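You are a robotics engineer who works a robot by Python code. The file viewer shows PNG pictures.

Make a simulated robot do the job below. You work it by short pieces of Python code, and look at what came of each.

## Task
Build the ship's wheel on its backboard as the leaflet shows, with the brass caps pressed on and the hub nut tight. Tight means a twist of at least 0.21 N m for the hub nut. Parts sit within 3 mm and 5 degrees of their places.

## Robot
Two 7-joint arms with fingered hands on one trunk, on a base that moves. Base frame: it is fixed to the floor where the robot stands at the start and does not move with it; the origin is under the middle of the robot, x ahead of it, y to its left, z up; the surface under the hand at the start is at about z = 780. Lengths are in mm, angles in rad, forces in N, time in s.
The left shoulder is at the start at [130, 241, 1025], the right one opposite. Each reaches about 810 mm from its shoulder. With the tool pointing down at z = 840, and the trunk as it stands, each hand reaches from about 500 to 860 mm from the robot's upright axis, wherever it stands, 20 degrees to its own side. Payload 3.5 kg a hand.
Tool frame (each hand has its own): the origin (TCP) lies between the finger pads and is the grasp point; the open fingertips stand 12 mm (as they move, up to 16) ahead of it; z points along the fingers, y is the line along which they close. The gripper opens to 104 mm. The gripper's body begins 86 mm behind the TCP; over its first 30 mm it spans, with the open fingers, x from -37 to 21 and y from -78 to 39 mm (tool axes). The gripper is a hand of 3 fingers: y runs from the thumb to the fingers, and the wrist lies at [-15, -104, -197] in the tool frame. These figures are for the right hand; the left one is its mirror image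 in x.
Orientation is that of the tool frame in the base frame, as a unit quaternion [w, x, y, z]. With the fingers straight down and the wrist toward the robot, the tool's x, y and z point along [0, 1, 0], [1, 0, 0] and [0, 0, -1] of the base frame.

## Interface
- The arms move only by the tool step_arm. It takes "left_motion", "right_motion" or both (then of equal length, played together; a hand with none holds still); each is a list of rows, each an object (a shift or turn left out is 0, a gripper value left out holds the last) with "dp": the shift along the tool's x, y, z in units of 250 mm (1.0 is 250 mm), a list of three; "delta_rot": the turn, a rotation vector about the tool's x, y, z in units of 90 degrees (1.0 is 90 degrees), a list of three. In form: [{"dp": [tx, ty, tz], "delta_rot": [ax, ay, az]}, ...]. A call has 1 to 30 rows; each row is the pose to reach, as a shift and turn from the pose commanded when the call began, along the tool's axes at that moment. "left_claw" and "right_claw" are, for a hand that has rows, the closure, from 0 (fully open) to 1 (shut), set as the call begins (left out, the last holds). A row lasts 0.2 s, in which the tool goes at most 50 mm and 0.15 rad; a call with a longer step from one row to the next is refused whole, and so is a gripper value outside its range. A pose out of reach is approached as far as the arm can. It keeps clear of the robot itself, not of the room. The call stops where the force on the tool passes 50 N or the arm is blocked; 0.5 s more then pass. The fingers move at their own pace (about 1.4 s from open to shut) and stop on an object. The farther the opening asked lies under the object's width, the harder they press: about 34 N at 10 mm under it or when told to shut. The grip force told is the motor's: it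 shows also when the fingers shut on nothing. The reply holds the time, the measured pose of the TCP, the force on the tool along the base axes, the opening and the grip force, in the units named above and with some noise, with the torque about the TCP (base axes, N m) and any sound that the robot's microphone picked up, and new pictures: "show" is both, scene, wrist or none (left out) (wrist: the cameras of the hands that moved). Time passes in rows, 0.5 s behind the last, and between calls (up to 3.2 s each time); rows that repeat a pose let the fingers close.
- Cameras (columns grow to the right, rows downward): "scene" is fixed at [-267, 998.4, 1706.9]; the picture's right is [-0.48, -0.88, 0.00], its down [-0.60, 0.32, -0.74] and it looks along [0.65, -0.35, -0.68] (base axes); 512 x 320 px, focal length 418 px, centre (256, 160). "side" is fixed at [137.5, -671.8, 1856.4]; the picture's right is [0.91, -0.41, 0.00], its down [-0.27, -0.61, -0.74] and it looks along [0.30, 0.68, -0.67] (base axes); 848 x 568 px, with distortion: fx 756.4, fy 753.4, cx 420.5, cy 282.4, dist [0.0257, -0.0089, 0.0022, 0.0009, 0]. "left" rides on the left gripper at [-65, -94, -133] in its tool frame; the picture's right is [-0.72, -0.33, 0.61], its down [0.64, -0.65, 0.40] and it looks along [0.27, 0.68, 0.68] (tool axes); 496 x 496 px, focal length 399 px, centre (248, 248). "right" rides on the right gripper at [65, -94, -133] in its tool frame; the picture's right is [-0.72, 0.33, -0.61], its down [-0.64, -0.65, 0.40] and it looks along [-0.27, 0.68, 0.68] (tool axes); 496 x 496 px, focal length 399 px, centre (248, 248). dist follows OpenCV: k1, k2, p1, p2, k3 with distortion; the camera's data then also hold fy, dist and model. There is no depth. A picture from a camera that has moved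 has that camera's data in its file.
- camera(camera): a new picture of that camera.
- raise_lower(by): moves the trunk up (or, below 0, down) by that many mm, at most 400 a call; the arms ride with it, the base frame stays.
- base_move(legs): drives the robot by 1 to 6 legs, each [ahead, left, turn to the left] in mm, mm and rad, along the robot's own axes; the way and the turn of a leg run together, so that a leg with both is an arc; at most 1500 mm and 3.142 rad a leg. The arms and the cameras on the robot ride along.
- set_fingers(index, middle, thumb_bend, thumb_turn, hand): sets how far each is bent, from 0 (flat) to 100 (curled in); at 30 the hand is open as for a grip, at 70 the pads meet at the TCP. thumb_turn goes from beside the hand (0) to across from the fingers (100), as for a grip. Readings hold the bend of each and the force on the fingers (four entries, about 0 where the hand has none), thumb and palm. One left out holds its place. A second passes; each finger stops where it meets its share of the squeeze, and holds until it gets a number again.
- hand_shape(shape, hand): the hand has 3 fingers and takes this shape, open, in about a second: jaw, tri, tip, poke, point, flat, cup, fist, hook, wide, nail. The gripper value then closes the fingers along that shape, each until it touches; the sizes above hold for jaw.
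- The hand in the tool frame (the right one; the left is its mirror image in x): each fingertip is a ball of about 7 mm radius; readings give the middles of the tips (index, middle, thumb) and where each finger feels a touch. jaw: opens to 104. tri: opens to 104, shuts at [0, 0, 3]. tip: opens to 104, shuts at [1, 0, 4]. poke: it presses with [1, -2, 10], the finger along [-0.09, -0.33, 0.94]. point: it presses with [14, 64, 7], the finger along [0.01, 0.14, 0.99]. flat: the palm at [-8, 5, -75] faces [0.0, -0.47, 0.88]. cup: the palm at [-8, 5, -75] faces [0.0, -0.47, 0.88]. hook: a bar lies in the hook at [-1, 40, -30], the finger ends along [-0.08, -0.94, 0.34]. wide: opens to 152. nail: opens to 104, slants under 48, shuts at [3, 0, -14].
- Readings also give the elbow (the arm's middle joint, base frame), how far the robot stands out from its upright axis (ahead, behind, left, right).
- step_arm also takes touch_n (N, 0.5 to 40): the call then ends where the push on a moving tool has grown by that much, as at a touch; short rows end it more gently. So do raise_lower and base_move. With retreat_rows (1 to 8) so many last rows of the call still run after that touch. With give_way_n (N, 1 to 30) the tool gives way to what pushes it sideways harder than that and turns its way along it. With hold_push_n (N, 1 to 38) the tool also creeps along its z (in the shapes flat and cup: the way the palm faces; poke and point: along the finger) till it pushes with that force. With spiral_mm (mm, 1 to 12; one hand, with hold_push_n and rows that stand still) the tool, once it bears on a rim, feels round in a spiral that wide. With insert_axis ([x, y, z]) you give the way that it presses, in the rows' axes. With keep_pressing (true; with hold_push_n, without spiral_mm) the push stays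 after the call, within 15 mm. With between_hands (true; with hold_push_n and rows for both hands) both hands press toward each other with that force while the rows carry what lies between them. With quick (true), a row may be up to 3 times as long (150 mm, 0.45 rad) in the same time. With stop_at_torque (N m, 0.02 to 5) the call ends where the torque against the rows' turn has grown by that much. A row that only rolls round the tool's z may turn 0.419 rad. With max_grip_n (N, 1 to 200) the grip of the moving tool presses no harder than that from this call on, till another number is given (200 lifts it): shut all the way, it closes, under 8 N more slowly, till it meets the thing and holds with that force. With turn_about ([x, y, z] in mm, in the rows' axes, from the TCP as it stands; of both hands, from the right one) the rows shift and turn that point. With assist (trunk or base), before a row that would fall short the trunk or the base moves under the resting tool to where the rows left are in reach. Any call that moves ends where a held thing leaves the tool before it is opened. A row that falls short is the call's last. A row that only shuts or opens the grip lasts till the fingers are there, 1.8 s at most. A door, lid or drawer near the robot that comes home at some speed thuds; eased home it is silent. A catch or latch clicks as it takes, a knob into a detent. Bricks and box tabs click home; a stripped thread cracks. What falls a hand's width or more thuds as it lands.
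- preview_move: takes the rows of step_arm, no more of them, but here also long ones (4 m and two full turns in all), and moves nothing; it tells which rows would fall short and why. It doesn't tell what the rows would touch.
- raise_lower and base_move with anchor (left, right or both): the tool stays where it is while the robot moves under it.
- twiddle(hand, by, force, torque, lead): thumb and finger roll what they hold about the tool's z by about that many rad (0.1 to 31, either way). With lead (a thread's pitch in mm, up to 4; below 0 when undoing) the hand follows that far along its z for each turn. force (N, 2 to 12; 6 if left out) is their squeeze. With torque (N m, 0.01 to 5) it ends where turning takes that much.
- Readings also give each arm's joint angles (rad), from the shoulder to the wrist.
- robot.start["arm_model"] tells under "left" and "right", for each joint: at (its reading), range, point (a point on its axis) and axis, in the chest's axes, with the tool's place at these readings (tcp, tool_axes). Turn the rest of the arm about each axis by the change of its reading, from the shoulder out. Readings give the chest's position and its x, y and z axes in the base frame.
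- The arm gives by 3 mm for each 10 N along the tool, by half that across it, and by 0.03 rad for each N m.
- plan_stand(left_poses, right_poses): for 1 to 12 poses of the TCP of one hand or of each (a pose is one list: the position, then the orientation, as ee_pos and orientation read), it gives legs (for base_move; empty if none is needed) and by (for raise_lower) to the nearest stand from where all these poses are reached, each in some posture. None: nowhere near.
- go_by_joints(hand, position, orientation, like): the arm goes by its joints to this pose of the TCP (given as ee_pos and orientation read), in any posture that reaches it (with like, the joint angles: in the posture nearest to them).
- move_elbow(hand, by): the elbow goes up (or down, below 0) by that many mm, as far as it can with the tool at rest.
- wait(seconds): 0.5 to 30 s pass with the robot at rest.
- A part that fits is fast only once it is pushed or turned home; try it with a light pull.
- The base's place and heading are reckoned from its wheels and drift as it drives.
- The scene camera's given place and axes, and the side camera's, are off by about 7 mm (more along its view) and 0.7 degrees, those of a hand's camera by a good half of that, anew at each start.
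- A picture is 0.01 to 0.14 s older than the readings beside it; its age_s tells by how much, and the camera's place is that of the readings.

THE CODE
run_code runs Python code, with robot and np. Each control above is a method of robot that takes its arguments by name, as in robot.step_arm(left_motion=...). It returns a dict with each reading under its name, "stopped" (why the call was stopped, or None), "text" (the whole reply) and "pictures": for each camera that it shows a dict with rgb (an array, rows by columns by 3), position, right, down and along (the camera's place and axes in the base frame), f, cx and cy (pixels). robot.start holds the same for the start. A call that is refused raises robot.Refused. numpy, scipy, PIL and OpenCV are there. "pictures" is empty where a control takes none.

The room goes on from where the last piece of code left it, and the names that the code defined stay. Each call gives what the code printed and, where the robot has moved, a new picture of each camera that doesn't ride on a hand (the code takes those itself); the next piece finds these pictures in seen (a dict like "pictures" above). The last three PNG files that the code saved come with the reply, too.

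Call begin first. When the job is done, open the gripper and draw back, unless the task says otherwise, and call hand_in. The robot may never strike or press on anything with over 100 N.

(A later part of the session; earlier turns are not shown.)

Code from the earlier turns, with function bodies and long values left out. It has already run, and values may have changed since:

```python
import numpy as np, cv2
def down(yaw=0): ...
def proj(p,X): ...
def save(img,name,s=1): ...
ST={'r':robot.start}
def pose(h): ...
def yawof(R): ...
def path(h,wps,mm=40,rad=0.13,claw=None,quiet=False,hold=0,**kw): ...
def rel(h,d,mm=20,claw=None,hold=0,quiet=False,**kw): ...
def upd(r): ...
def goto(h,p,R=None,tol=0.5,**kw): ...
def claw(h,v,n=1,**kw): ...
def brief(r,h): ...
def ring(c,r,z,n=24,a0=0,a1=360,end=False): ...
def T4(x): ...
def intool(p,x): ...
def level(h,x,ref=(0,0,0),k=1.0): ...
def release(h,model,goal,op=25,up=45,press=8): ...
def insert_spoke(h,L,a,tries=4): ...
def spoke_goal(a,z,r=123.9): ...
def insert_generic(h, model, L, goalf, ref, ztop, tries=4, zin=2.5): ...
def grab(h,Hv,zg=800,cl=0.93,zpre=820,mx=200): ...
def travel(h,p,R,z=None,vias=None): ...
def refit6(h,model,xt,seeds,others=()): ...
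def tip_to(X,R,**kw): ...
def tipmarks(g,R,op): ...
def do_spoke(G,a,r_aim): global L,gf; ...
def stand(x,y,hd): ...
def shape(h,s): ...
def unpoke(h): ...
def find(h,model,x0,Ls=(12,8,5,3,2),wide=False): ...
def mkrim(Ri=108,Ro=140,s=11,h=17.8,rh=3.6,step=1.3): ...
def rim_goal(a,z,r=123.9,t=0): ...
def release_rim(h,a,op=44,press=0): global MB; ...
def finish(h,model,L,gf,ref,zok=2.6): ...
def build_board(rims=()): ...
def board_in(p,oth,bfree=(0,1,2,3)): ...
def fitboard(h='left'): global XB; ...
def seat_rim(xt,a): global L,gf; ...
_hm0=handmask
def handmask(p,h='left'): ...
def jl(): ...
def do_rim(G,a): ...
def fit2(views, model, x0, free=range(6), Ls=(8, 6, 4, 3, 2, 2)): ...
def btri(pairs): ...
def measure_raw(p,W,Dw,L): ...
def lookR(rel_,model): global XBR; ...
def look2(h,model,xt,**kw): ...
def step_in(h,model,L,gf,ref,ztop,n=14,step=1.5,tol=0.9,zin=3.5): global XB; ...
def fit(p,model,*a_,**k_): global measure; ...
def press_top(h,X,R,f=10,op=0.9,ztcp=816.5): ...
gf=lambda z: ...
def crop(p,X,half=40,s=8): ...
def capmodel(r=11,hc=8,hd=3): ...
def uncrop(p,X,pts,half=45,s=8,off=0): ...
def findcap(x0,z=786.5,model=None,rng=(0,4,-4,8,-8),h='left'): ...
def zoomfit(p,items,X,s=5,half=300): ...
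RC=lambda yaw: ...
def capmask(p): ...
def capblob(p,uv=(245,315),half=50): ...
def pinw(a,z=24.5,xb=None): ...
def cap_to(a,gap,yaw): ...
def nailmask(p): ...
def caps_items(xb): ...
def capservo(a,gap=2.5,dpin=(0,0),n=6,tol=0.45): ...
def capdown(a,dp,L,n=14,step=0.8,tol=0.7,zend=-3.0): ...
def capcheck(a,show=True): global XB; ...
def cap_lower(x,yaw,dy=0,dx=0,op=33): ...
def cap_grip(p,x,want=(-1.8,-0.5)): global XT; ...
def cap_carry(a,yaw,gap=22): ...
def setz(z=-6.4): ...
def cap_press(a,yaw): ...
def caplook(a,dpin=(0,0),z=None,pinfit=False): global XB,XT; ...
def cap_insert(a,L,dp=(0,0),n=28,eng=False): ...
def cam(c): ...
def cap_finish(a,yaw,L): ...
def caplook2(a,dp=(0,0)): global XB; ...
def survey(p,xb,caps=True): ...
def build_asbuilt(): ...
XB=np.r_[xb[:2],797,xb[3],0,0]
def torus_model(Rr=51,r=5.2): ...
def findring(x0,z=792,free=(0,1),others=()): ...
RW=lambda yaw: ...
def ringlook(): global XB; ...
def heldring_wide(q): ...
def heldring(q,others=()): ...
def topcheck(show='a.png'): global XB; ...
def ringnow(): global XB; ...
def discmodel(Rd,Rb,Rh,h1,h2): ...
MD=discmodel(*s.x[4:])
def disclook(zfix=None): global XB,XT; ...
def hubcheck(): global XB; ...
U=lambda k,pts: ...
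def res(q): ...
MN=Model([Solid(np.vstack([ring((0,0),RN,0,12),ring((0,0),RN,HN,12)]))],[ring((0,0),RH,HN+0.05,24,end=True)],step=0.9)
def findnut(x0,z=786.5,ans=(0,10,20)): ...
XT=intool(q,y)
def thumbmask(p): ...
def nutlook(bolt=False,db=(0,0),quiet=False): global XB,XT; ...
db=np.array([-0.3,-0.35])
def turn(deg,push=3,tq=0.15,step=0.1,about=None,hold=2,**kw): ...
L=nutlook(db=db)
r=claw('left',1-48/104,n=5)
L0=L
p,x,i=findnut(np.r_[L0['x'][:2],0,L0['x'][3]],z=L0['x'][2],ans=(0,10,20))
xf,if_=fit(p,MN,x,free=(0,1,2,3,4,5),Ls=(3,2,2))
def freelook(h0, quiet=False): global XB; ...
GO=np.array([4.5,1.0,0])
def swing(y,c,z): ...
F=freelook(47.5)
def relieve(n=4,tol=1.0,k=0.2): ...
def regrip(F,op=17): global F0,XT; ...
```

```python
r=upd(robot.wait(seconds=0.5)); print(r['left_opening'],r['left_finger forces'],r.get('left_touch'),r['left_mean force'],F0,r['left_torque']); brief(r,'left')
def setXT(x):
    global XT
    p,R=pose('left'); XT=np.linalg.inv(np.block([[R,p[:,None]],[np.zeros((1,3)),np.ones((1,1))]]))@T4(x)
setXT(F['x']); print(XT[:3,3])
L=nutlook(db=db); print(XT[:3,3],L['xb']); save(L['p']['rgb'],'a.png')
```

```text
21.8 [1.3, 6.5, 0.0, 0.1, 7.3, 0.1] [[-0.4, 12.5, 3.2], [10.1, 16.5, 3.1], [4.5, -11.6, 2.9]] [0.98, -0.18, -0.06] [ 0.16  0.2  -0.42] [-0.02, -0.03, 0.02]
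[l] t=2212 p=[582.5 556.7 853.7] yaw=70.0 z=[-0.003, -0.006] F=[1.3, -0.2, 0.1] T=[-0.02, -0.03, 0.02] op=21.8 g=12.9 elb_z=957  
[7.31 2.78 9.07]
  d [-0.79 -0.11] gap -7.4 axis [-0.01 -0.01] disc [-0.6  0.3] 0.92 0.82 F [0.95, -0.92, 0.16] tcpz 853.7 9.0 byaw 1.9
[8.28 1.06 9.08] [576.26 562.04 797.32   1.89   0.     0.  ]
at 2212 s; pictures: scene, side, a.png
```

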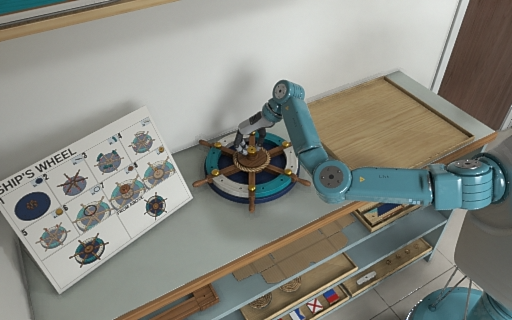

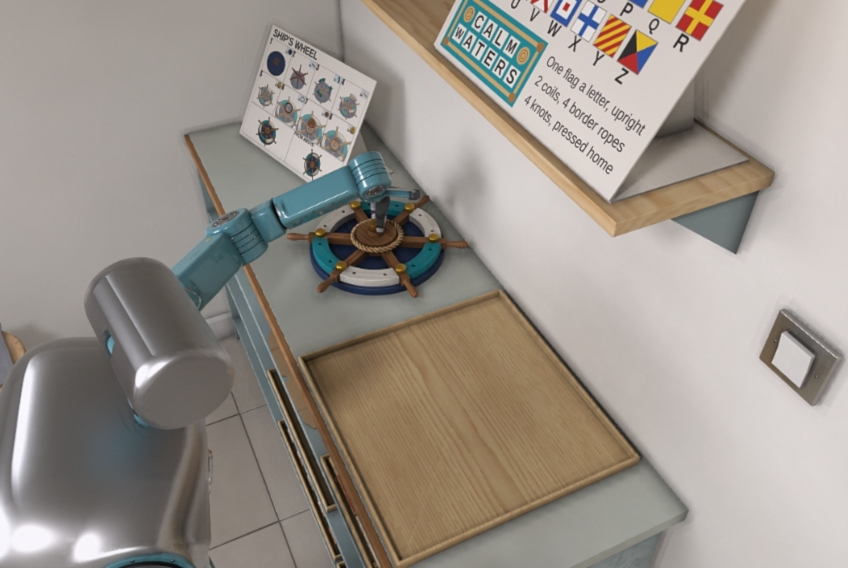

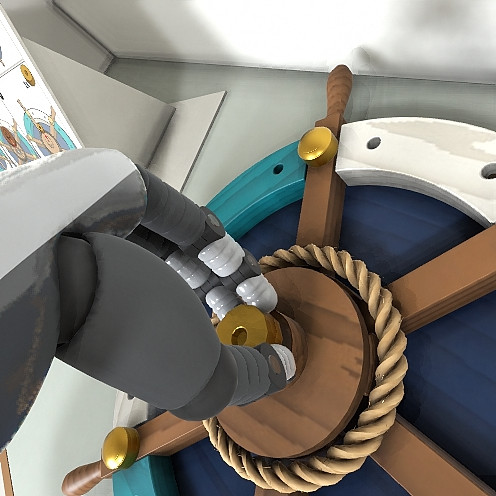

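```python
def mf(): return np.array(upd(robot.wait(seconds=0.5))['left_mean force'])
def regrip(F,op=17,nrel=2):
    global F0
    R=pose('left')[1]; q=np.r_[F['x'][:2],0]-R@GO; q[2]=F['xb'][2]+max(F['h']+6.5,50.5)+3
    goto('left',q,down(yawof(R)))
    F0=mf()
    claw('left',1-32/104,n=3); claw('left',1-23/104,n=3); claw('left',1-op/104,n=3); f1=mf()-F0; relieve(nrel,1.3); f=mf()-F0; r=ST['r']
    setXT(F['x'])
    print('  grip',r['left_opening'],r['left_finger forces'],r.get('left_touch'),'f',f1.round(1),f.round(1),'T',r['left_torque'],'XT',XT[:3,3].round(1))
def opn(w=46):
    claw('left',1-w/104,n=5)
    return ST['r']['left_finger forces']
GO=np.array([1.8,1.0,0])
print(opn()); F=freelook(47.7); regrip(F)
L=nutlook(db=db); print(XT[:3,3],L['xb']); save(L['p']['rgb'],'a.png')
```

```text
[0.0, 0.1, 0.0, 0.1, 0.0, 0.0]
  board [576.2 562.  797.4   1.9] 0.79 nut h 47.4 off [ 0.2 -0.2] yaw 14.0 0.92
  grip 20.8 [6.9, 5.4, 0.0, 0.0, 11.7, 0.1] [[-5.3, 11.9, 4.4], [9.3, 13.2, 4.0], [1.9, -12.7, 3.0]] f [ 1.3 -1.4  0.2] [ 0.5 -0.4  0.2] T [0.02, 0.04, 0.05] XT [1.2 2.  8.2]
  d [-0.66  0.71] gap -6.6 axis [-0.02  0.02] disc [-0.7  0.4] 0.93 0.84 F [0.86, -0.8, 0.3] tcpz 853.0 11.7 byaw 1.9
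[2.88 0.49 8.17] [575.34 561.29 797.06   1.93   0.     0.  ]
at 2224 s; pictures: scene, side, a.png
```

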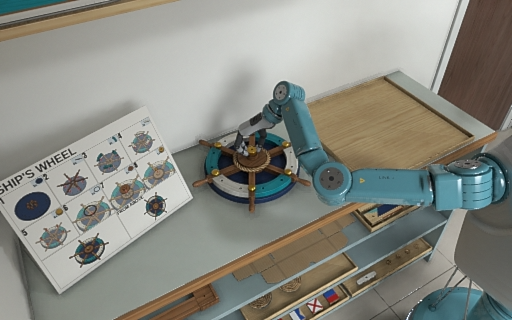

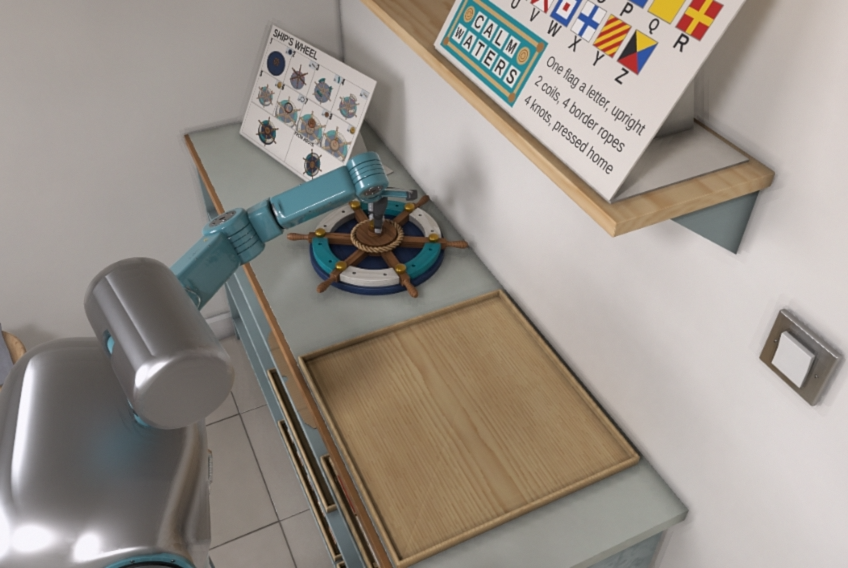

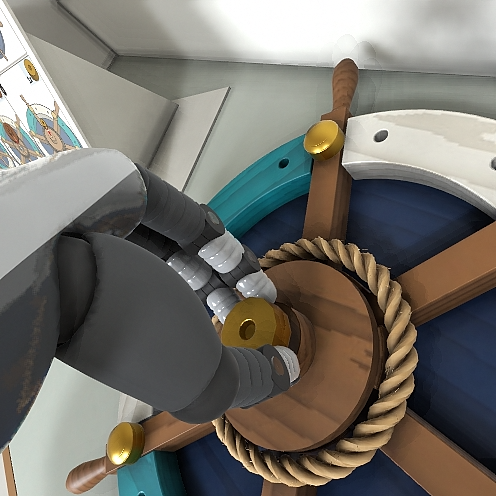

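```python
def axis_from_touch():
    t=ST['r'].get('left_touch')
    if t is None or len(t)<3: return XT[:3,3].copy()
    t=np.array(t)[:3,:2]
    from scipy.optimize import least_squares
    s=least_squares(lambda c: np.linalg.norm(t-c,axis=1)-13.8,[2.,1.]); return np.r_[s.x,8.0]
TURNED=100
def stroke(parts=(55,55),tq=0.15,push=3):
    global TURNED
    for d in parts:
        mf(); a=axis_from_touch(); y0=yawof(pose('left')[1])
        r=turn(d,push=push,tq=tq,about=a); TURNED+=y0-yawof(pose('left')[1])
        if r['stopped']: print(r['stopped']); return r
        relieve(2,1.3)
    return r
r=stroke(); print(mf(),ST['r']['left_finger forces'],TURNED); jl()
print(opn()); F=freelook(47.0); save(F['p']['rgb'],'a.png')
```

```text
[l] t=2227 p=[574.3 555.7 853.1] yaw=15.0 z=[0.004, 0.005] F=[-0.1, 1.0, 3.7] T=[0.07, 0.0, 0.04] op=20.8 g=13.6 elb_z=983  
[l] t=2231 p=[571.3 557.9 854.1] yaw=-40.2 z=[0.007, -0.001] F=[-2.1, -1.1, 2.3] T=[-0.02, -0.04, 0.01] op=20.5 g=12.4 elb_z=979  
[-0.18  0.09  3.36] [5.2, 7.8, 0.0, 0.0, 10.8, 0.0] 210.16650028603303
joint margins [1.45 1.43 2.05 0.71 1.37 0.43 1.97] elbow [266.3, 504.1, 978.1]
[0.1, 0.1, 0.1, 0.1, 0.0, 0.1]
  board [574.4 559.6 796.5   1.8] 0.9 nut h 46.8 off [-0.3 -0.2] yaw 14.6 0.79
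at 2236 s; pictures: scene, side, a.png
```

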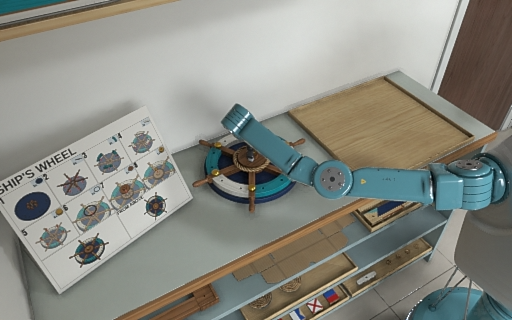

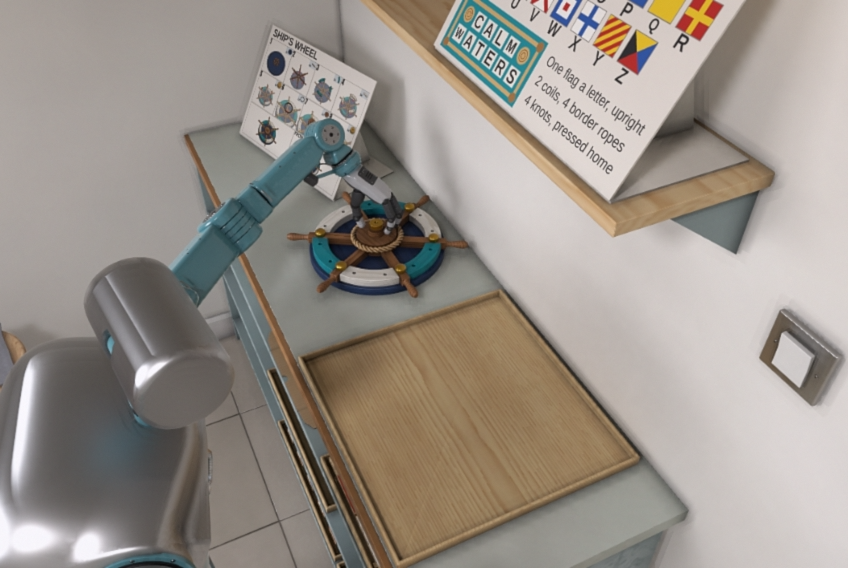

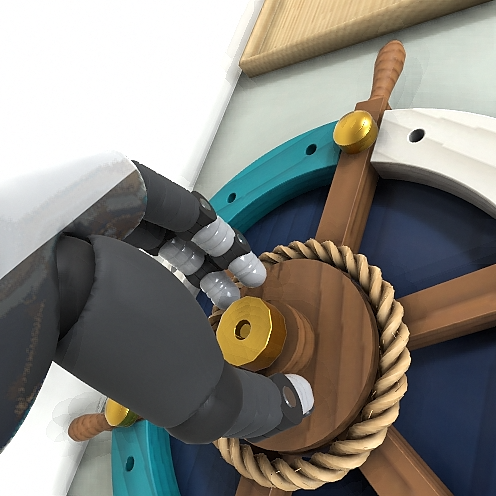

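```python
HN=46.8
def cycle(y0=68,parts=(54,54)):
    global HN,F
    swing(y0,F['x'][:2],pose('left')[0][2]+1)
    F=freelook(HN); 
    if F['i']['good']>0.7: HN=F['h']
    regrip(F); r=stroke(parts)
    if r['stopped']: return r
    opn(); F=freelook(HN-0.5); print('TURNED',round(TURNED))
    return r
for k in range(2):
    r=cycle()
    if r['stopped']: break
save(cv2.resize(F['p']['rgb'][260:400,190:330],None,fx=6,fy=6,interpolation=cv2.INTER_CUBIC),'a.png')
```

```text
board [576.8 560.8 796.8   2. ] 0.86 nut h 47.5 off [ 0.2 -0.2] yaw 17.9 0.86
  grip 21.7 [5.8, 6.2, 0.1, 0.0, 14.8, 0.0] [[-4.0, 10.3, 2.8], [10.7, 13.9, 4.1], [-0.5, -12.8, 2.9]] f [ 2.  -1.   0.3] [ 0.2 -2.   1.9] T [-0.03, 0.01, 0.03] XT [2.7 1.1 9.2]
[l] t=2253 p=[574.4 554.9 853.7] yaw=14.2 z=[0.001, 0.004] F=[-0.1, -1.5, 3.5] T=[-0.02, 0.02, 0.05] op=21.1 g=14.6 elb_z=974  
[l] t=2256 p=[570.8 556.5 853.8] yaw=-40.1 z=[-0.003, 0.001] F=[-0.6, -0.2, 2.4] T=[-0.01, 0.02, 0.03] op=21.8 g=17.1 elb_z=973  
  board [573.7 560.5 796.2   1.8] 0.87 nut h 46.5 off [-0.3 -0.3] yaw 4.1 0.87
TURNED 318
  board [575.2 562.3 798.2   1.9] 0.84 nut h 46.9 off [ 0.2 -0.2] yaw 4.2 0.95
  grip 22.8 [11.9, 6.0, 0.0, 0.1, 18.0, 0.0] [[-5.4, 14.9, 2.2], [8.5, 13.7, 3.0], [-0.6, -13.5, 2.2]] f [-0.7 -2.4 -0.1] [-0.8 -0.2  1.3] T [0.02, -0.03, -0.02] XT [2.8 3.7 8.3]
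[l] t=2275 p=[574.3 558.5 854.2] yaw=14.1 z=[0.006, 0.008] F=[-1.7, -0.9, 3.7] T=[0.0, 0.04, 0.04] op=22.6 g=18.9 elb_z=965  
[l] t=2279 p=[573.4 560.4 853.6] yaw=-40.2 z=[0.008, -0.003] F=[-3.0, 0.3, 2.2] T=[0.0, 0.01, 0.03] op=22.5 g=18.3 elb_z=977  
  board [574.7 560.2 797.    1.9] 0.92 nut h 46.5 off [-0.3  0. ] yaw 13.9 0.79
TURNED 427
at 2284 s; pictures: scene, side, a.png
```

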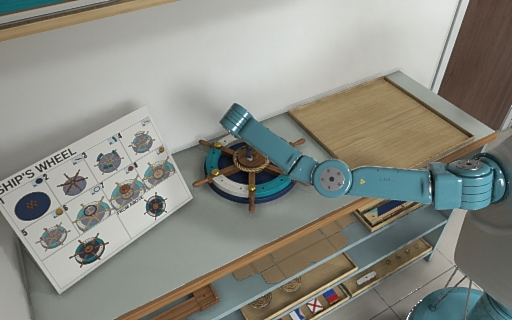

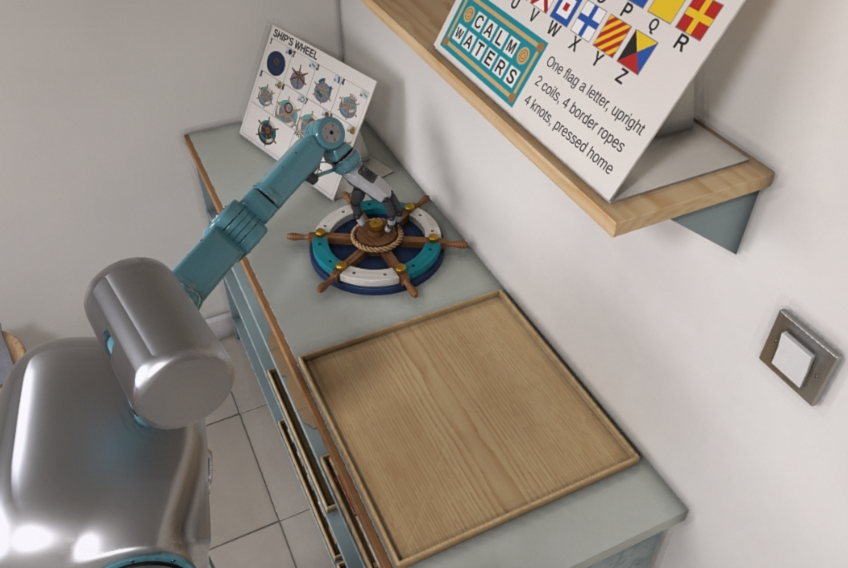

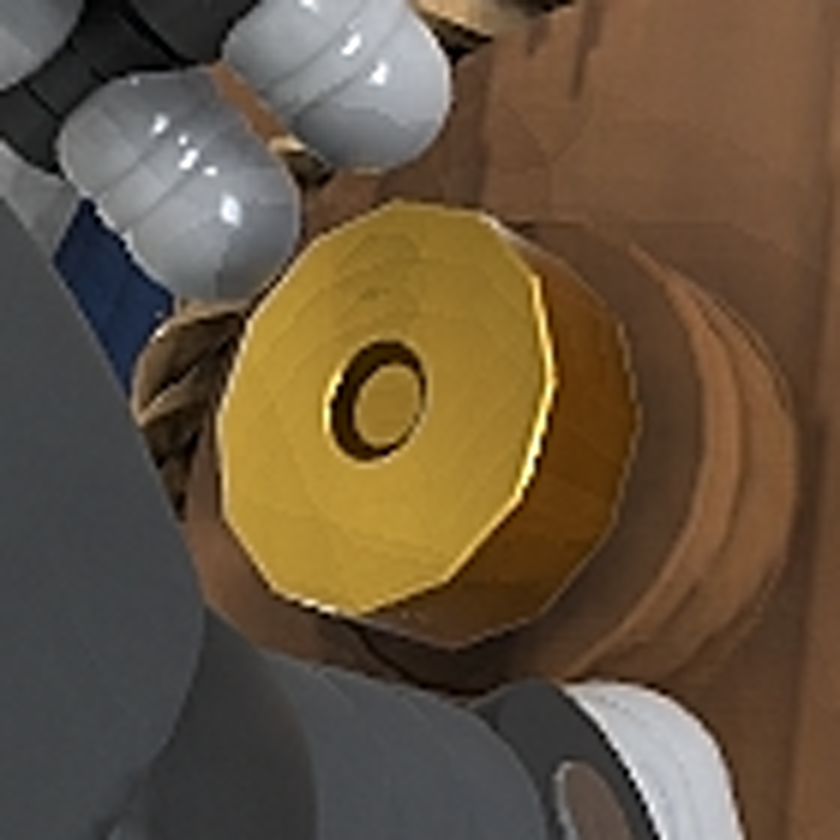

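```python
for k in range(4):
    r=cycle()
    if r['stopped']: break
save(cv2.resize(F['p']['rgb'][260:400,190:330],None,fx=6,fy=6,interpolation=cv2.INTER_CUBIC),'a.png')
```

```text
board [574.7 561.1 797.1   1.9] 0.86 nut h 46.6 off [ 0.  -0.3] yaw 18.3 0.94
  grip 21.5 [5.9, 4.6, 0.1, 0.0, 9.5, 0.1] [[-3.8, 11.6, 4.2], [9.0, 13.8, 4.9], [1.2, -12.7, 3.6]] f [ 1.3 -0.5 -0. ] [ 0.8 -0.1  0.2] T [0.03, 0.01, 0.0] XT [ 2.9  0.8 10.7]
[l] t=2300 p=[574.7 557.5 852.2] yaw=14.9 z=[0.001, 0.012] F=[1.2, 0.6, 1.3] T=[0.08, -0.08, 0.09] op=21.6 g=16.1 elb_z=962  
[l] t=2306 p=[572.  558.4 852.8] yaw=-39.6 z=[0.005, -0.006] F=[-0.2, -2.2, 3.3] T=[0.0, -0.09, 0.04] op=21.2 g=15.0 elb_z=971  
  board [574.5 561.1 796.    2. ] 0.89 nut h 46.0 off [-0.3  0.1] yaw 29.2 0.81
TURNED 535
  board [574.1 561.8 796.5   1.9] 0.84 nut h 46.2 off [-0.  -0.3] yaw 29.7 0.92
  grip 21.6 [9.1, 5.5, 0.0, 0.1, 16.4, 0.1] [[-5.5, 13.8, 3.3], [7.5, 13.2, 8.6], [0.0, -12.9, 3.5]] f [-0.9 -1.4  0.2] [-0.8 -1.1 -0.1] T [0.02, 0.0, -0.01] XT [ 0.9  0.7 10. ]
[l] t=2327 p=[573.3 561.1 852.2] yaw=14.0 z=[0.005, 0.003] F=[0.0, -0.7, 1.8] T=[0.03, -0.05, 0.08] op=21.5 g=14.8 elb_z=958  
[l] t=2330 p=[573.6 561.1 852.2] yaw=-40.2 z=[0.006, -0.004] F=[2.6, 1.3, 2.2] T=[-0.01, -0.08, 0.05] op=21.4 g=15.9 elb_z=974  
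  board [574.2 560.3 797.3   2. ] 0.91 nut h 45.7 off [-0.2  0.3] yaw 18.2 0.8
TURNED 643
  board [576.  562.  797.    1.9] 0.83 nut h 45.8 off [ 0.1 -0.3] yaw 14.6 0.94
  grip 21.5 [9.1, 6.9, 0.0, 0.0, 17.9, 0.1] [[-4.6, 12.1, 2.9], [8.6, 15.3, 7.2], [0.6, -12.8, 3.3]] f [ 0.6 -3.4  0.2] [ 1.4 -3.5 -0.1] T [0.02, -0.01, 0.08] XT [2.4 1.8 8.4]
[l] t=2351 p=[575.2 556.7 851.2] yaw=14.1 z=[0.009, -0.007] F=[-2.0, -2.5, 2.3] T=[-0.04, 0.0, 0.05] op=21.9 g=16.7 elb_z=950  
[l] t=2356 p=[570.9 557.2 850.5] yaw=-40.2 z=[-0.001, -0.012] F=[0.8, 1.3, 3.3] T=[-0.01, -0.04, 0.1] op=22.5 g=18.9 elb_z=972  
  board [574.6 559.1 795.7   1.9] 0.91 nut h 45.3 off [-0.3  0.1] yaw 19.0 0.82
TURNED 751
  board [575.9 562.1 797.9   1.9] 0.8 nut h 45.2 off [ 0.1 -0.3] yaw 24.6 0.91
  grip 21.7 [8.7, 6.8, 0.0, 0.0, 13.8, 0.0] [[-2.9, 12.2, 3.7], [10.4, 13.8, 4.3], [-0.2, -12.9, 3.8]] f [ 1.4 -2.1 -0.1] [ 2.3  0.4 -0.1] T [0.03, 0.01, -0.04] XT [ 3.1  2.4 10. ]
[l] t=2376 p=[575.8 556.4 852.8] yaw=14.1 z=[0.011, 0.001] F=[2.4, -1.1, 2.4] T=[0.02, -0.03, 0.03] op=22.0 g=16.9 elb_z=945  
[l] t=2382 p=[571.9 556.9 852.8] yaw=-39.9 z=[0.01, -0.011] F=[1.4, 0.9, 4.0] T=[0.01, -0.05, 0.04] op=21.1 g=14.1 elb_z=967  
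  board [574.7 559.1 796.9   2. ] 0.9 nut h 45.2 off [-0.3 -0. ] yaw 2.3 0.8
TURNED 859
at 2386 s; pictures: scene, side, a.png
```

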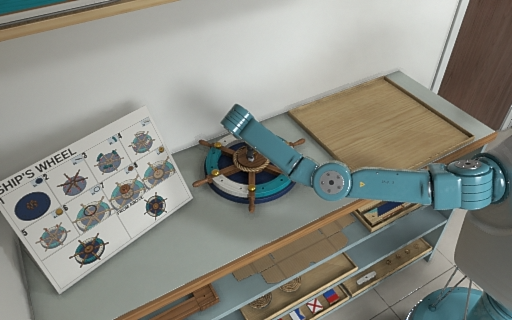

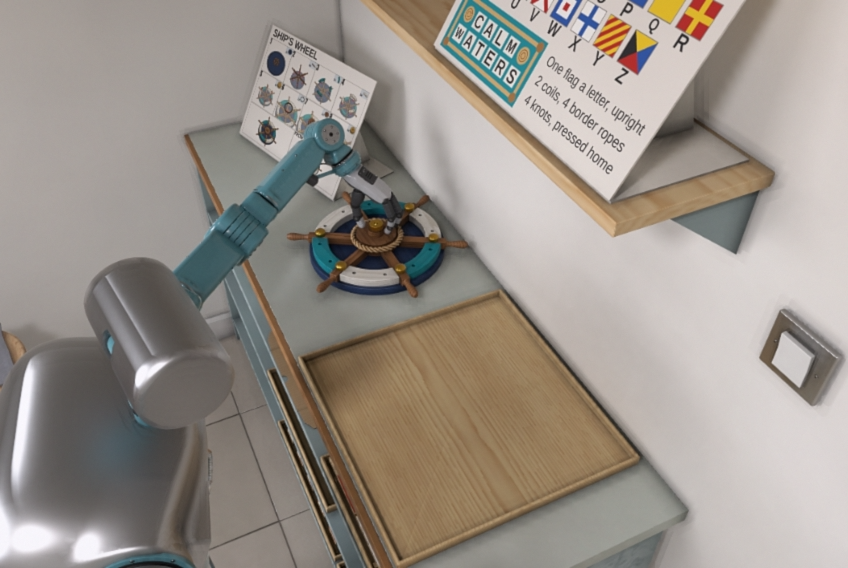

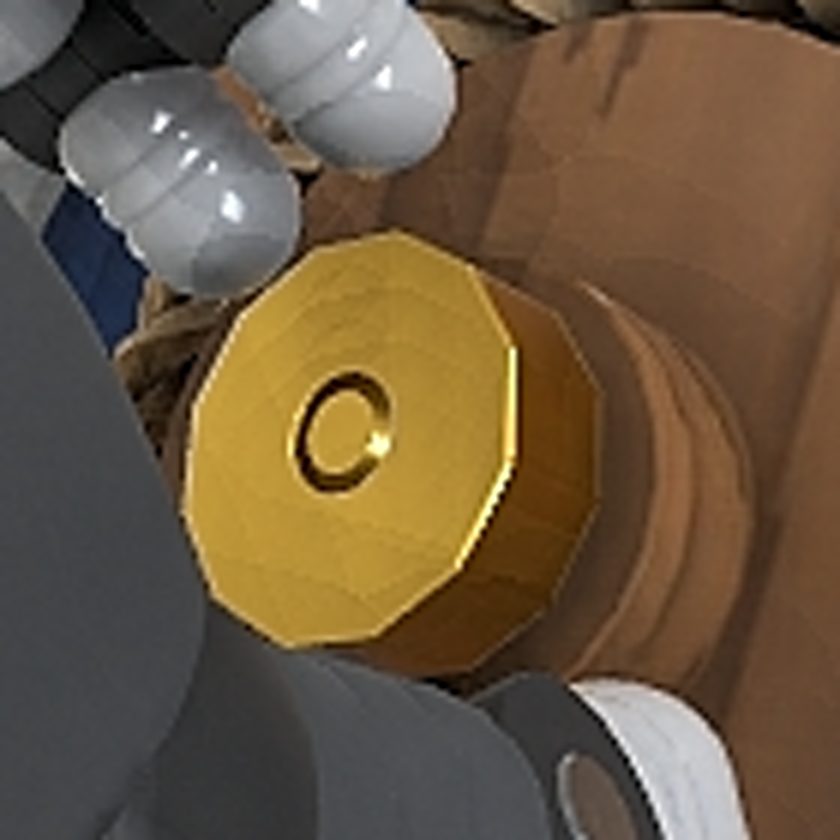

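```python
for k in range(4):
    r=cycle()
    if r['stopped']: break
save(cv2.resize(F['p']['rgb'][260:400,190:330],None,fx=6,fy=6,interpolation=cv2.INTER_CUBIC),'a.png')
```

```text
board [576.1 561.5 796.7   1.8] 0.85 nut h 45.0 off [ 0.1 -0.3] yaw 3.1 0.92
  grip 21.8 [9.2, 7.6, 0.1, 0.1, 14.2, 0.0] [[-3.3, 13.0, 3.5], [8.7, 15.1, 10.1], [-0.9, -14.1, 3.0]] f [-0.2 -0.5  2.3] [ 0.4 -0.2  2.2] T [0.1, 0.02, -0.06] XT [1.2 1.9 9.5]
[l] t=2402 p=[576.1 556.8 852.1] yaw=13.9 z=[-0.002, 0.001] F=[-0.5, -2.4, -0.6] T=[0.07, -0.06, 0.15] op=22.0 g=16.6 elb_z=942 STOP:stopped in row 12 (left hand): the torque grew by the amount asked; the commanded pose is now the measured one 
stopped in row 12 (left hand): the torque grew by the amount asked; the commanded pose is now the measured one
at 2402 s; pictures: scene, side, a.png
```

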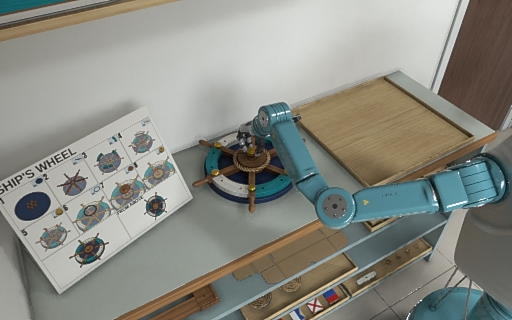

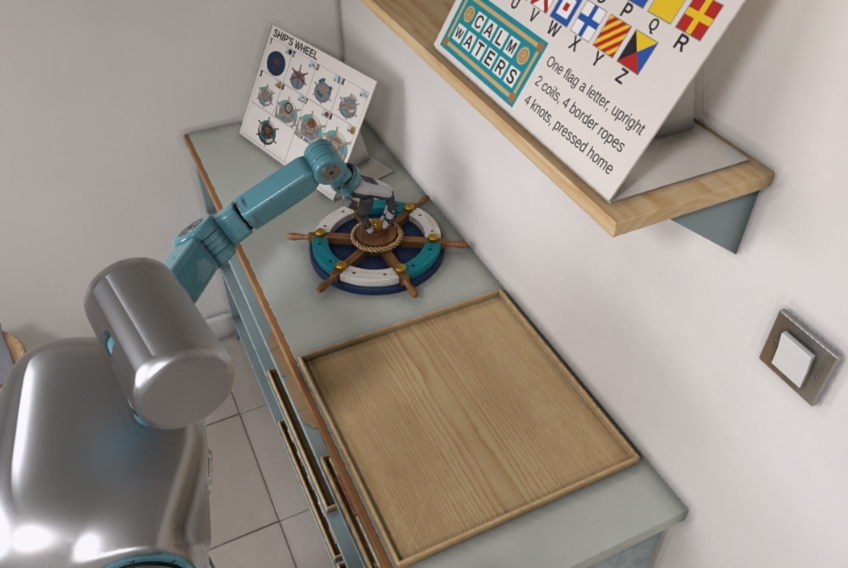

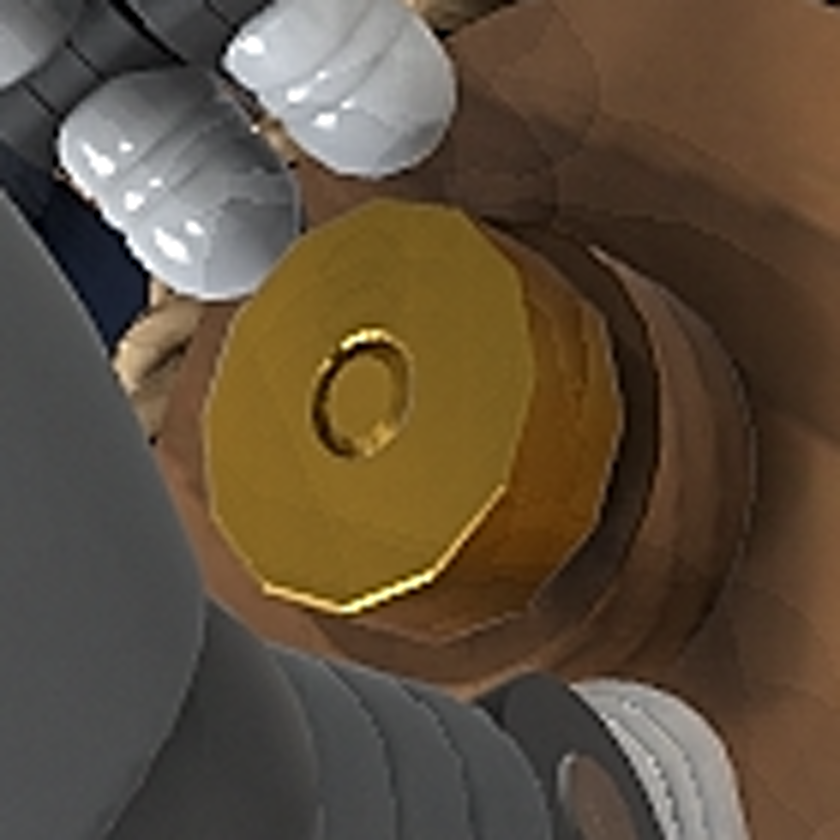

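```python
def tq(n=6):
    T=[];Fo=[]
    for _ in range(n):
        r=upd(robot.wait(seconds=0.5)); T.append(r['left_torque']); Fo.append(r['left_mean force'])
    T=np.array(T); return T.mean(0).round(3),T.std(0).round(3),np.mean(Fo,0).round(2)
print(tq()); r=ST['r']; print(r['left_finger forces'],r.get('left_touch'),r['left_fingertips'])
L=nutlook(db=db); save(cv2.resize(L['p']['rgb'][260:400,190:330],None,fx=6,fy=6,interpolation=cv2.INTER_CUBIC),'a.png')
```

```text
(array([ 0.07, -0.09,  0.12]), array([0.03, 0.01, 0.03]), array([-0.92, -2.5 ,  0.02]))
[12.3, 10.7, 0.1, 0.0, 16.2, 0.0] [[-3.4, 11.7, 4.1], [6.3, 16.1, 10.5], [-0.2, -13.9, 2.9]] [[-6.4, 14.8, 3.0], [11.0, 19.1, 4.1], [-0.4, -17.4, 2.2]]
  d [-2.68  1.1 ] gap -10.7 axis [-0.15  0.02] disc [-0.9 -0.5] 0.38 0.87 F [-0.21, -2.41, 0.29] tcpz 852.1 16.2 byaw 2.0
at 2406 s; pictures: scene, side, a.png
```

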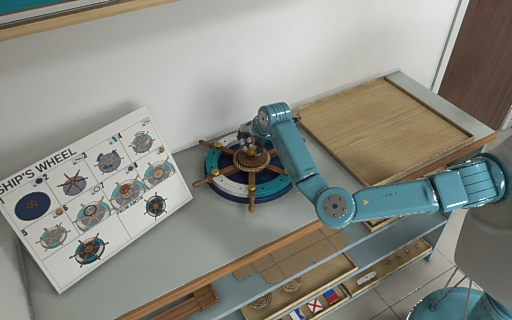

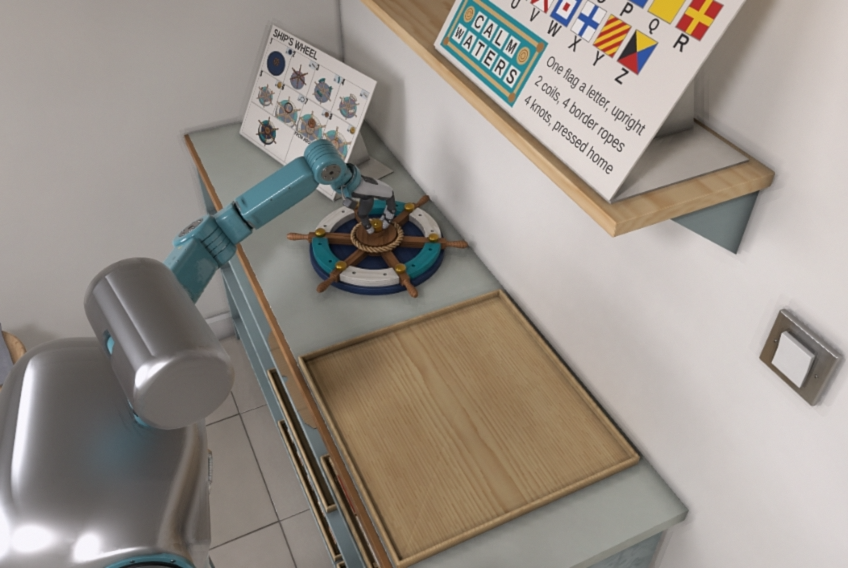

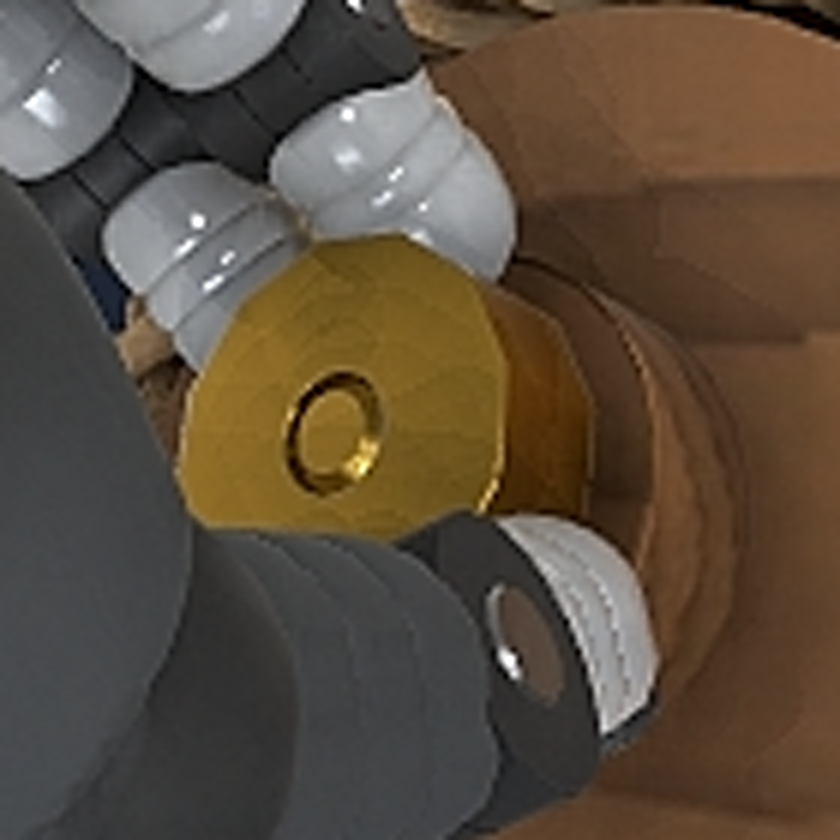

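```python
print(opn()); print(tq(4)); F=freelook(44.8); p=F['p']; xb=F['xb']
y,j=fit(p,MD,np.r_[xb[:2],xb[2]+23.5,0,0,0],free=(0,1,2),others=[(MN,T4(F['x']))],Ls=(4,3,2)); print(y[:3]-xb[:3],j)
print(type(MD), MD.keys() if hasattr(MD,'keys') else len(MD))
img=cv2.resize(p['rgb'][260:400,190:330],None,fx=6,fy=6,interpolation=cv2.INTER_CUBIC).copy(); save(img,'a.png')
for rr,hh,c in [(14.6,F['h'],(255,0,0)),(16,42,(0,255,0)),(16,44.5,(0,255,255))]:
    uv=(proj(p,ring(F['x'][:2],rr,xb[2]+hh,72))-[190,260]+0.5)*6-0.5
    for u in uv: cv2.circle(img,(int(u[0]),int(u[1])),2,c,-1)
save(img,'b.png')
```

```text
[0.0, 0.0, 0.1, 0.0, 0.1, 0.0]
(array([-0.01,  0.01,  0.01]), array([0.01, 0.03, 0.03]), array([ 0.08, -0.01,  0.02]))
  board [574.7 559.8 797.    2. ] 0.86 nut h 45.3 off [-0.4 -0.3] yaw 1.1 0.78
[-1.18 -0.83 24.72] {'n': 310, 'good': 0.88, 'rms': 0.37}
Traceback (most recent call last):
  File "code216", line 3, in <module>
    print(type(MD), MD.keys() if hasattr(MD,'keys') else len(MD))
                                                         ~~~^^^^
TypeError: object of type 'Model' has no len()
at 2410 s; pictures: scene, side
```

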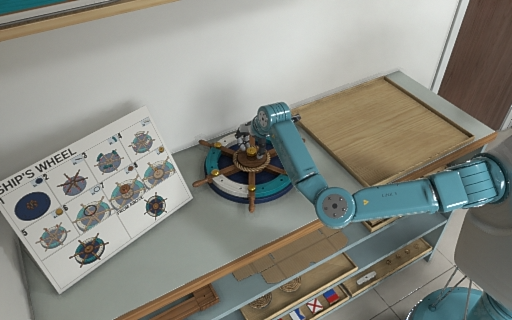

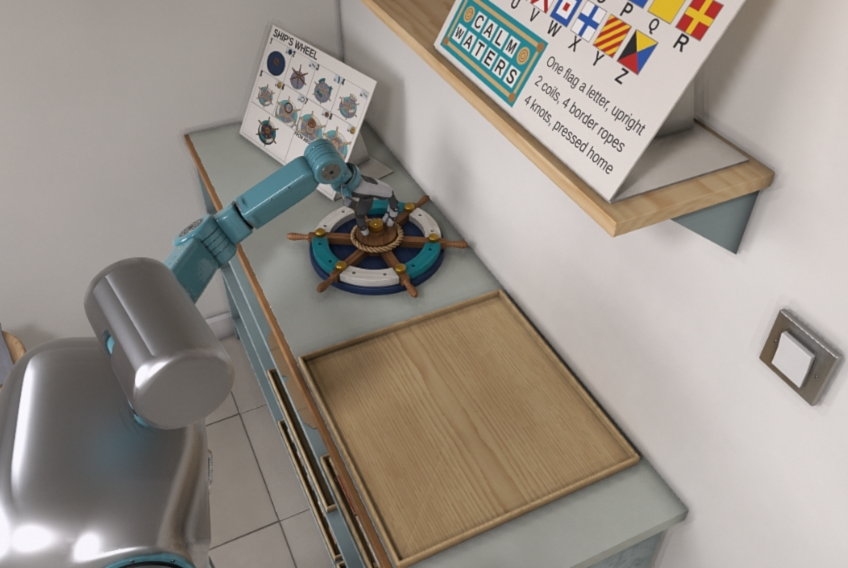

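```python
print(vars(MD).keys())
for k,v in vars(MD).items():
    try:
        v=np.array(v,float)
        if v.ndim==2 and v.shape[1]==3: print(k,np.unique(np.c_[np.hypot(v[:,0],v[:,1]),v[:,2]].round(0),axis=0)[:30].tolist())
    except Exception as e: pass
img=cv2.resize(p['rgb'][260:400,190:330],None,fx=6,fy=6,interpolation=cv2.INTER_CUBIC).copy(); save(img,'a.png')
for rr,hh,c in [(14.6,F['h'],(255,0,0)),(16,42,(0,255,0)),(16,44.5,(0,255,255))]:
    uv=(proj(p,ring(F['x'][:2],rr,xb[2]+hh,72))-[190,260]+0.5)*6-0.5
    for u in uv: cv2.circle(img,(int(u[0]),int(u[1])),2,c,-1)
save(img,'b.png')
```

```text
dict_keys(['solids', 'curves', 'occl', 'step', 'creases', 'lin'])
at 2410 s; pictures: a.png, b.png
```

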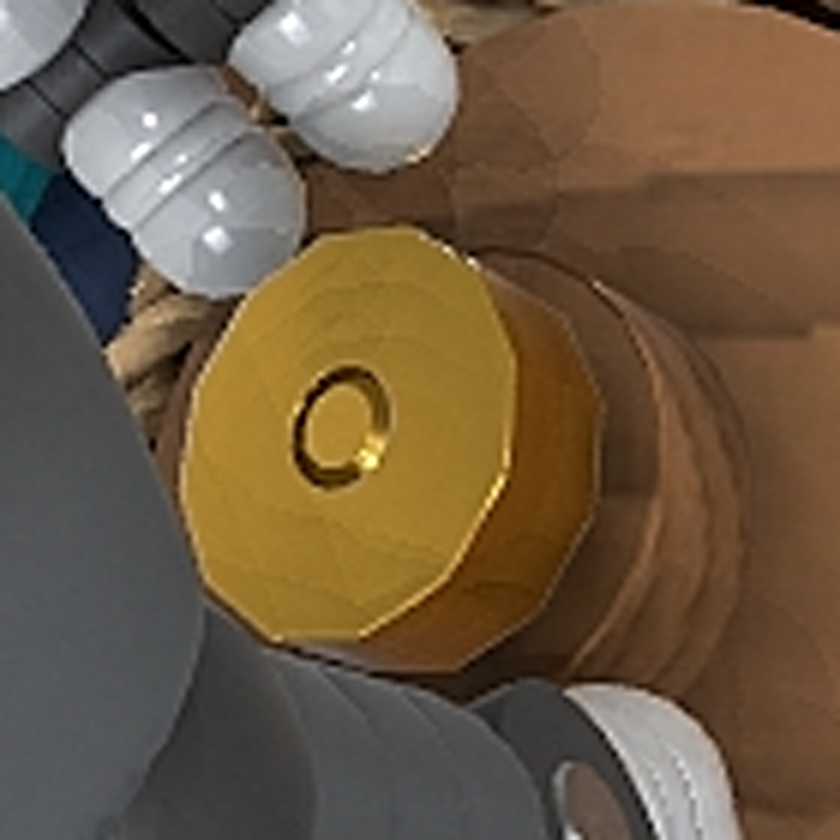

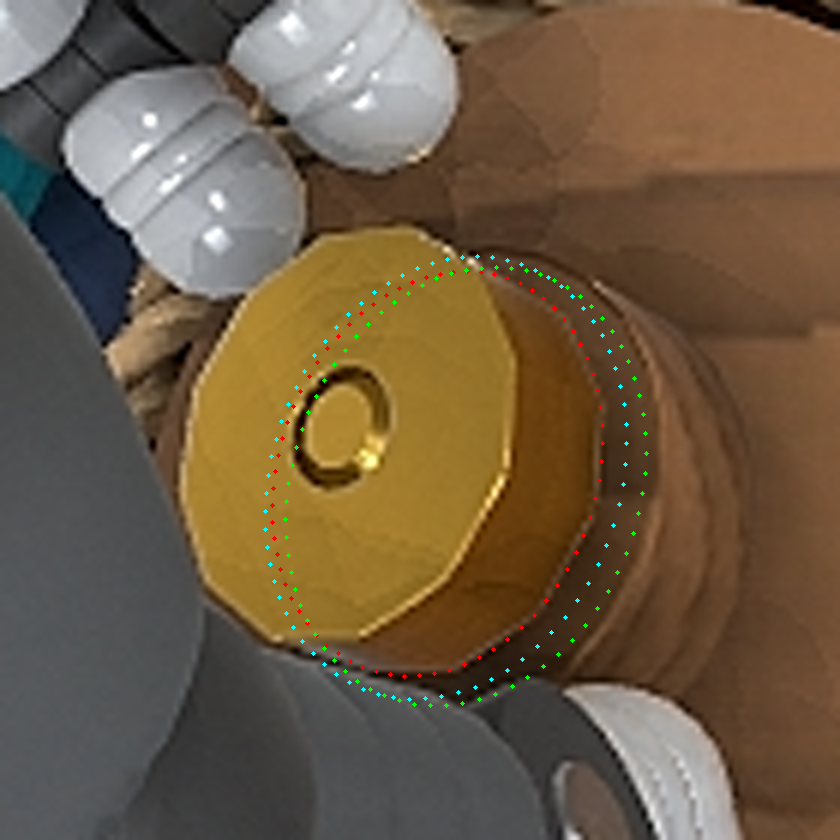

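```python
def regrip(F,op=17,nrel=2,up=12.3):
    global F0
    R=pose('left')[1]; q=np.r_[F['x'][:2],0]-R@GO; q[2]=F['xb'][2]+F['h']+up
    goto('left',q,down(yawof(R)))
    F0=mf()
    claw('left',1-32/104,n=3); claw('left',1-23/104,n=3); claw('left',1-op/104,n=3); f1=mf()-F0; relieve(nrel,1.3); f=mf()-F0; r=ST['r']
    setXT(F['x'])
    print('  grip',r['left_opening'],r['left_finger forces'],r.get('left_touch'),'f',f1.round(1),f.round(1),'T',r['left_torque'],'XT',XT[:3,3].round(1))
def cycle(y0=68,parts=(54,54),push=0):
    global HN,F
    swing(y0,F['x'][:2],pose('left')[0][2]+1)
    F=freelook(HN); 
    if F['i']['good']>0.7: HN=F['h']
    regrip(F); r=stroke(parts,push=push); print('   touch',ST['r'].get('left_touch'))
    if r['stopped']: return r
    opn(); F=freelook(HN-0.5); print('TURNED',round(TURNED))
    return r
for k in range(3):
    r=cycle()
    if r['stopped']: break
save(cv2.resize(F['p']['rgb'][260:400,190:330],None,fx=6,fy=6,interpolation=cv2.INTER_CUBIC),'a.png')
```

```text
board [575.  562.2 796.9   1.8] 0.82 nut h 44.8 off [-0.1 -0.3] yaw 27.9 0.91
  grip 20.8 [9.0, 2.9, 0.0, 0.0, 12.8, 0.0] [[-5.0, 12.8, 4.2], [8.1, 12.4, 3.4], [0.2, -15.2, 2.6]] f [-2.  -2.6 -0.2] [-1.  -1.3 -0. ] T [-0.01, 0.0, 0.04] XT [ 1.5  0.1 14.2]
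[l] t=2425 p=[575.6 561.6 855.7] yaw=14.2 z=[-0.007, -0.002] F=[-2.1, 0.0, 0.3] T=[0.0, -0.03, 0.02] op=20.9 g=13.4 elb_z=943  
[l] t=2431 p=[573.2 559.9 854.9] yaw=-40.2 z=[0.0, 0.0] F=[-0.1, 0.8, 3.1] T=[-0.02, 0.04, 0.04] op=20.9 g=13.6 elb_z=974  
   touch [[-5.4, 12.7, 3.6], [7.7, 12.4, 3.0], [-0.5, -13.9, 2.6]]
  board [574.5 559.2 795.8   1.9] 0.93 nut h 44.7 off [-0.3  0.2] yaw 8.0 0.83
TURNED 1021
  board [575.1 562.  796.7   1.9] 0.83 nut h 44.5 off [-0.1 -0.3] yaw 4.5 0.95
  grip 22.4 [8.2, 5.5, 0.1, 0.1, 15.8, 0.1] [[-4.5, 11.7, 3.2], [9.0, 12.8, 2.8], [1.4, -13.7, 2.8]] f [ 2.  -1.5  0. ] [ 0.3 -2.7  0.2] T [-0.03, -0.04, 0.04] XT [ 4.8  1.9 11.7]
[l] t=2451 p=[574.9 557.4 853.3] yaw=14.2 z=[0.005, 0.014] F=[-0.4, -4.0, -1.1] T=[0.02, 0.0, 0.04] op=22.4 g=19.5 elb_z=944  
[l] t=2457 p=[571.7 559.1 853.2] yaw=-39.9 z=[0.003, -0.007] F=[-4.7, -3.0, -0.7] T=[-0.02, 0.03, 0.02] op=22.1 g=17.2 elb_z=971  
   touch [[-3.3, 12.2, 2.3], [9.4, 13.5, 4.8], [0.6, -14.1, 3.2]]
  board [573.7 559.4 797.2   1.9] 0.92 nut h 44.4 off [-0.3  0.2] yaw 19.6 0.84
TURNED 1129
  board [575.6 562.  797.3   1.9] 0.83 nut h 44.1 off [ 0.  -0.3] yaw 16.5 0.95
  grip 21.9 [6.9, 7.5, 0.0, 0.1, 15.1, 0.1] [[-3.1, 11.1, 2.9], [10.0, 14.3, 6.5], [-0.4, -13.0, 2.6]] f [ 2.3 -1.6  0.7] [ 0.4 -1.2 -0.3] T [0.06, 0.02, 0.0] XT [ 3.5  0.7 11.9]
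[l] t=2479 p=[575.3 555.9 853.6] yaw=13.6 z=[-0.002, 0.001] F=[0.8, -2.2, 1.0] T=[0.01, 0.03, 0.08] op=21.6 g=16.3 elb_z=947  
[l] t=2484 p=[569.2 557.7 853.8] yaw=-40.2 z=[0.0, 0.0] F=[-1.2, -1.8, -1.4] T=[0.01, -0.01, 0.05] op=21.4 g=14.9 elb_z=970  
   touch [[-4.2, 10.7, 3.2], [10.3, 14.0, 3.9], [1.7, -12.2, 2.6]]
  board [574.6 560.  797.1   2. ] 0.91 nut h 44.1 off [-0.3 -0. ] yaw 8.6 0.82
TURNED 1237
at 2489 s; pictures: scene, side, a.png
```

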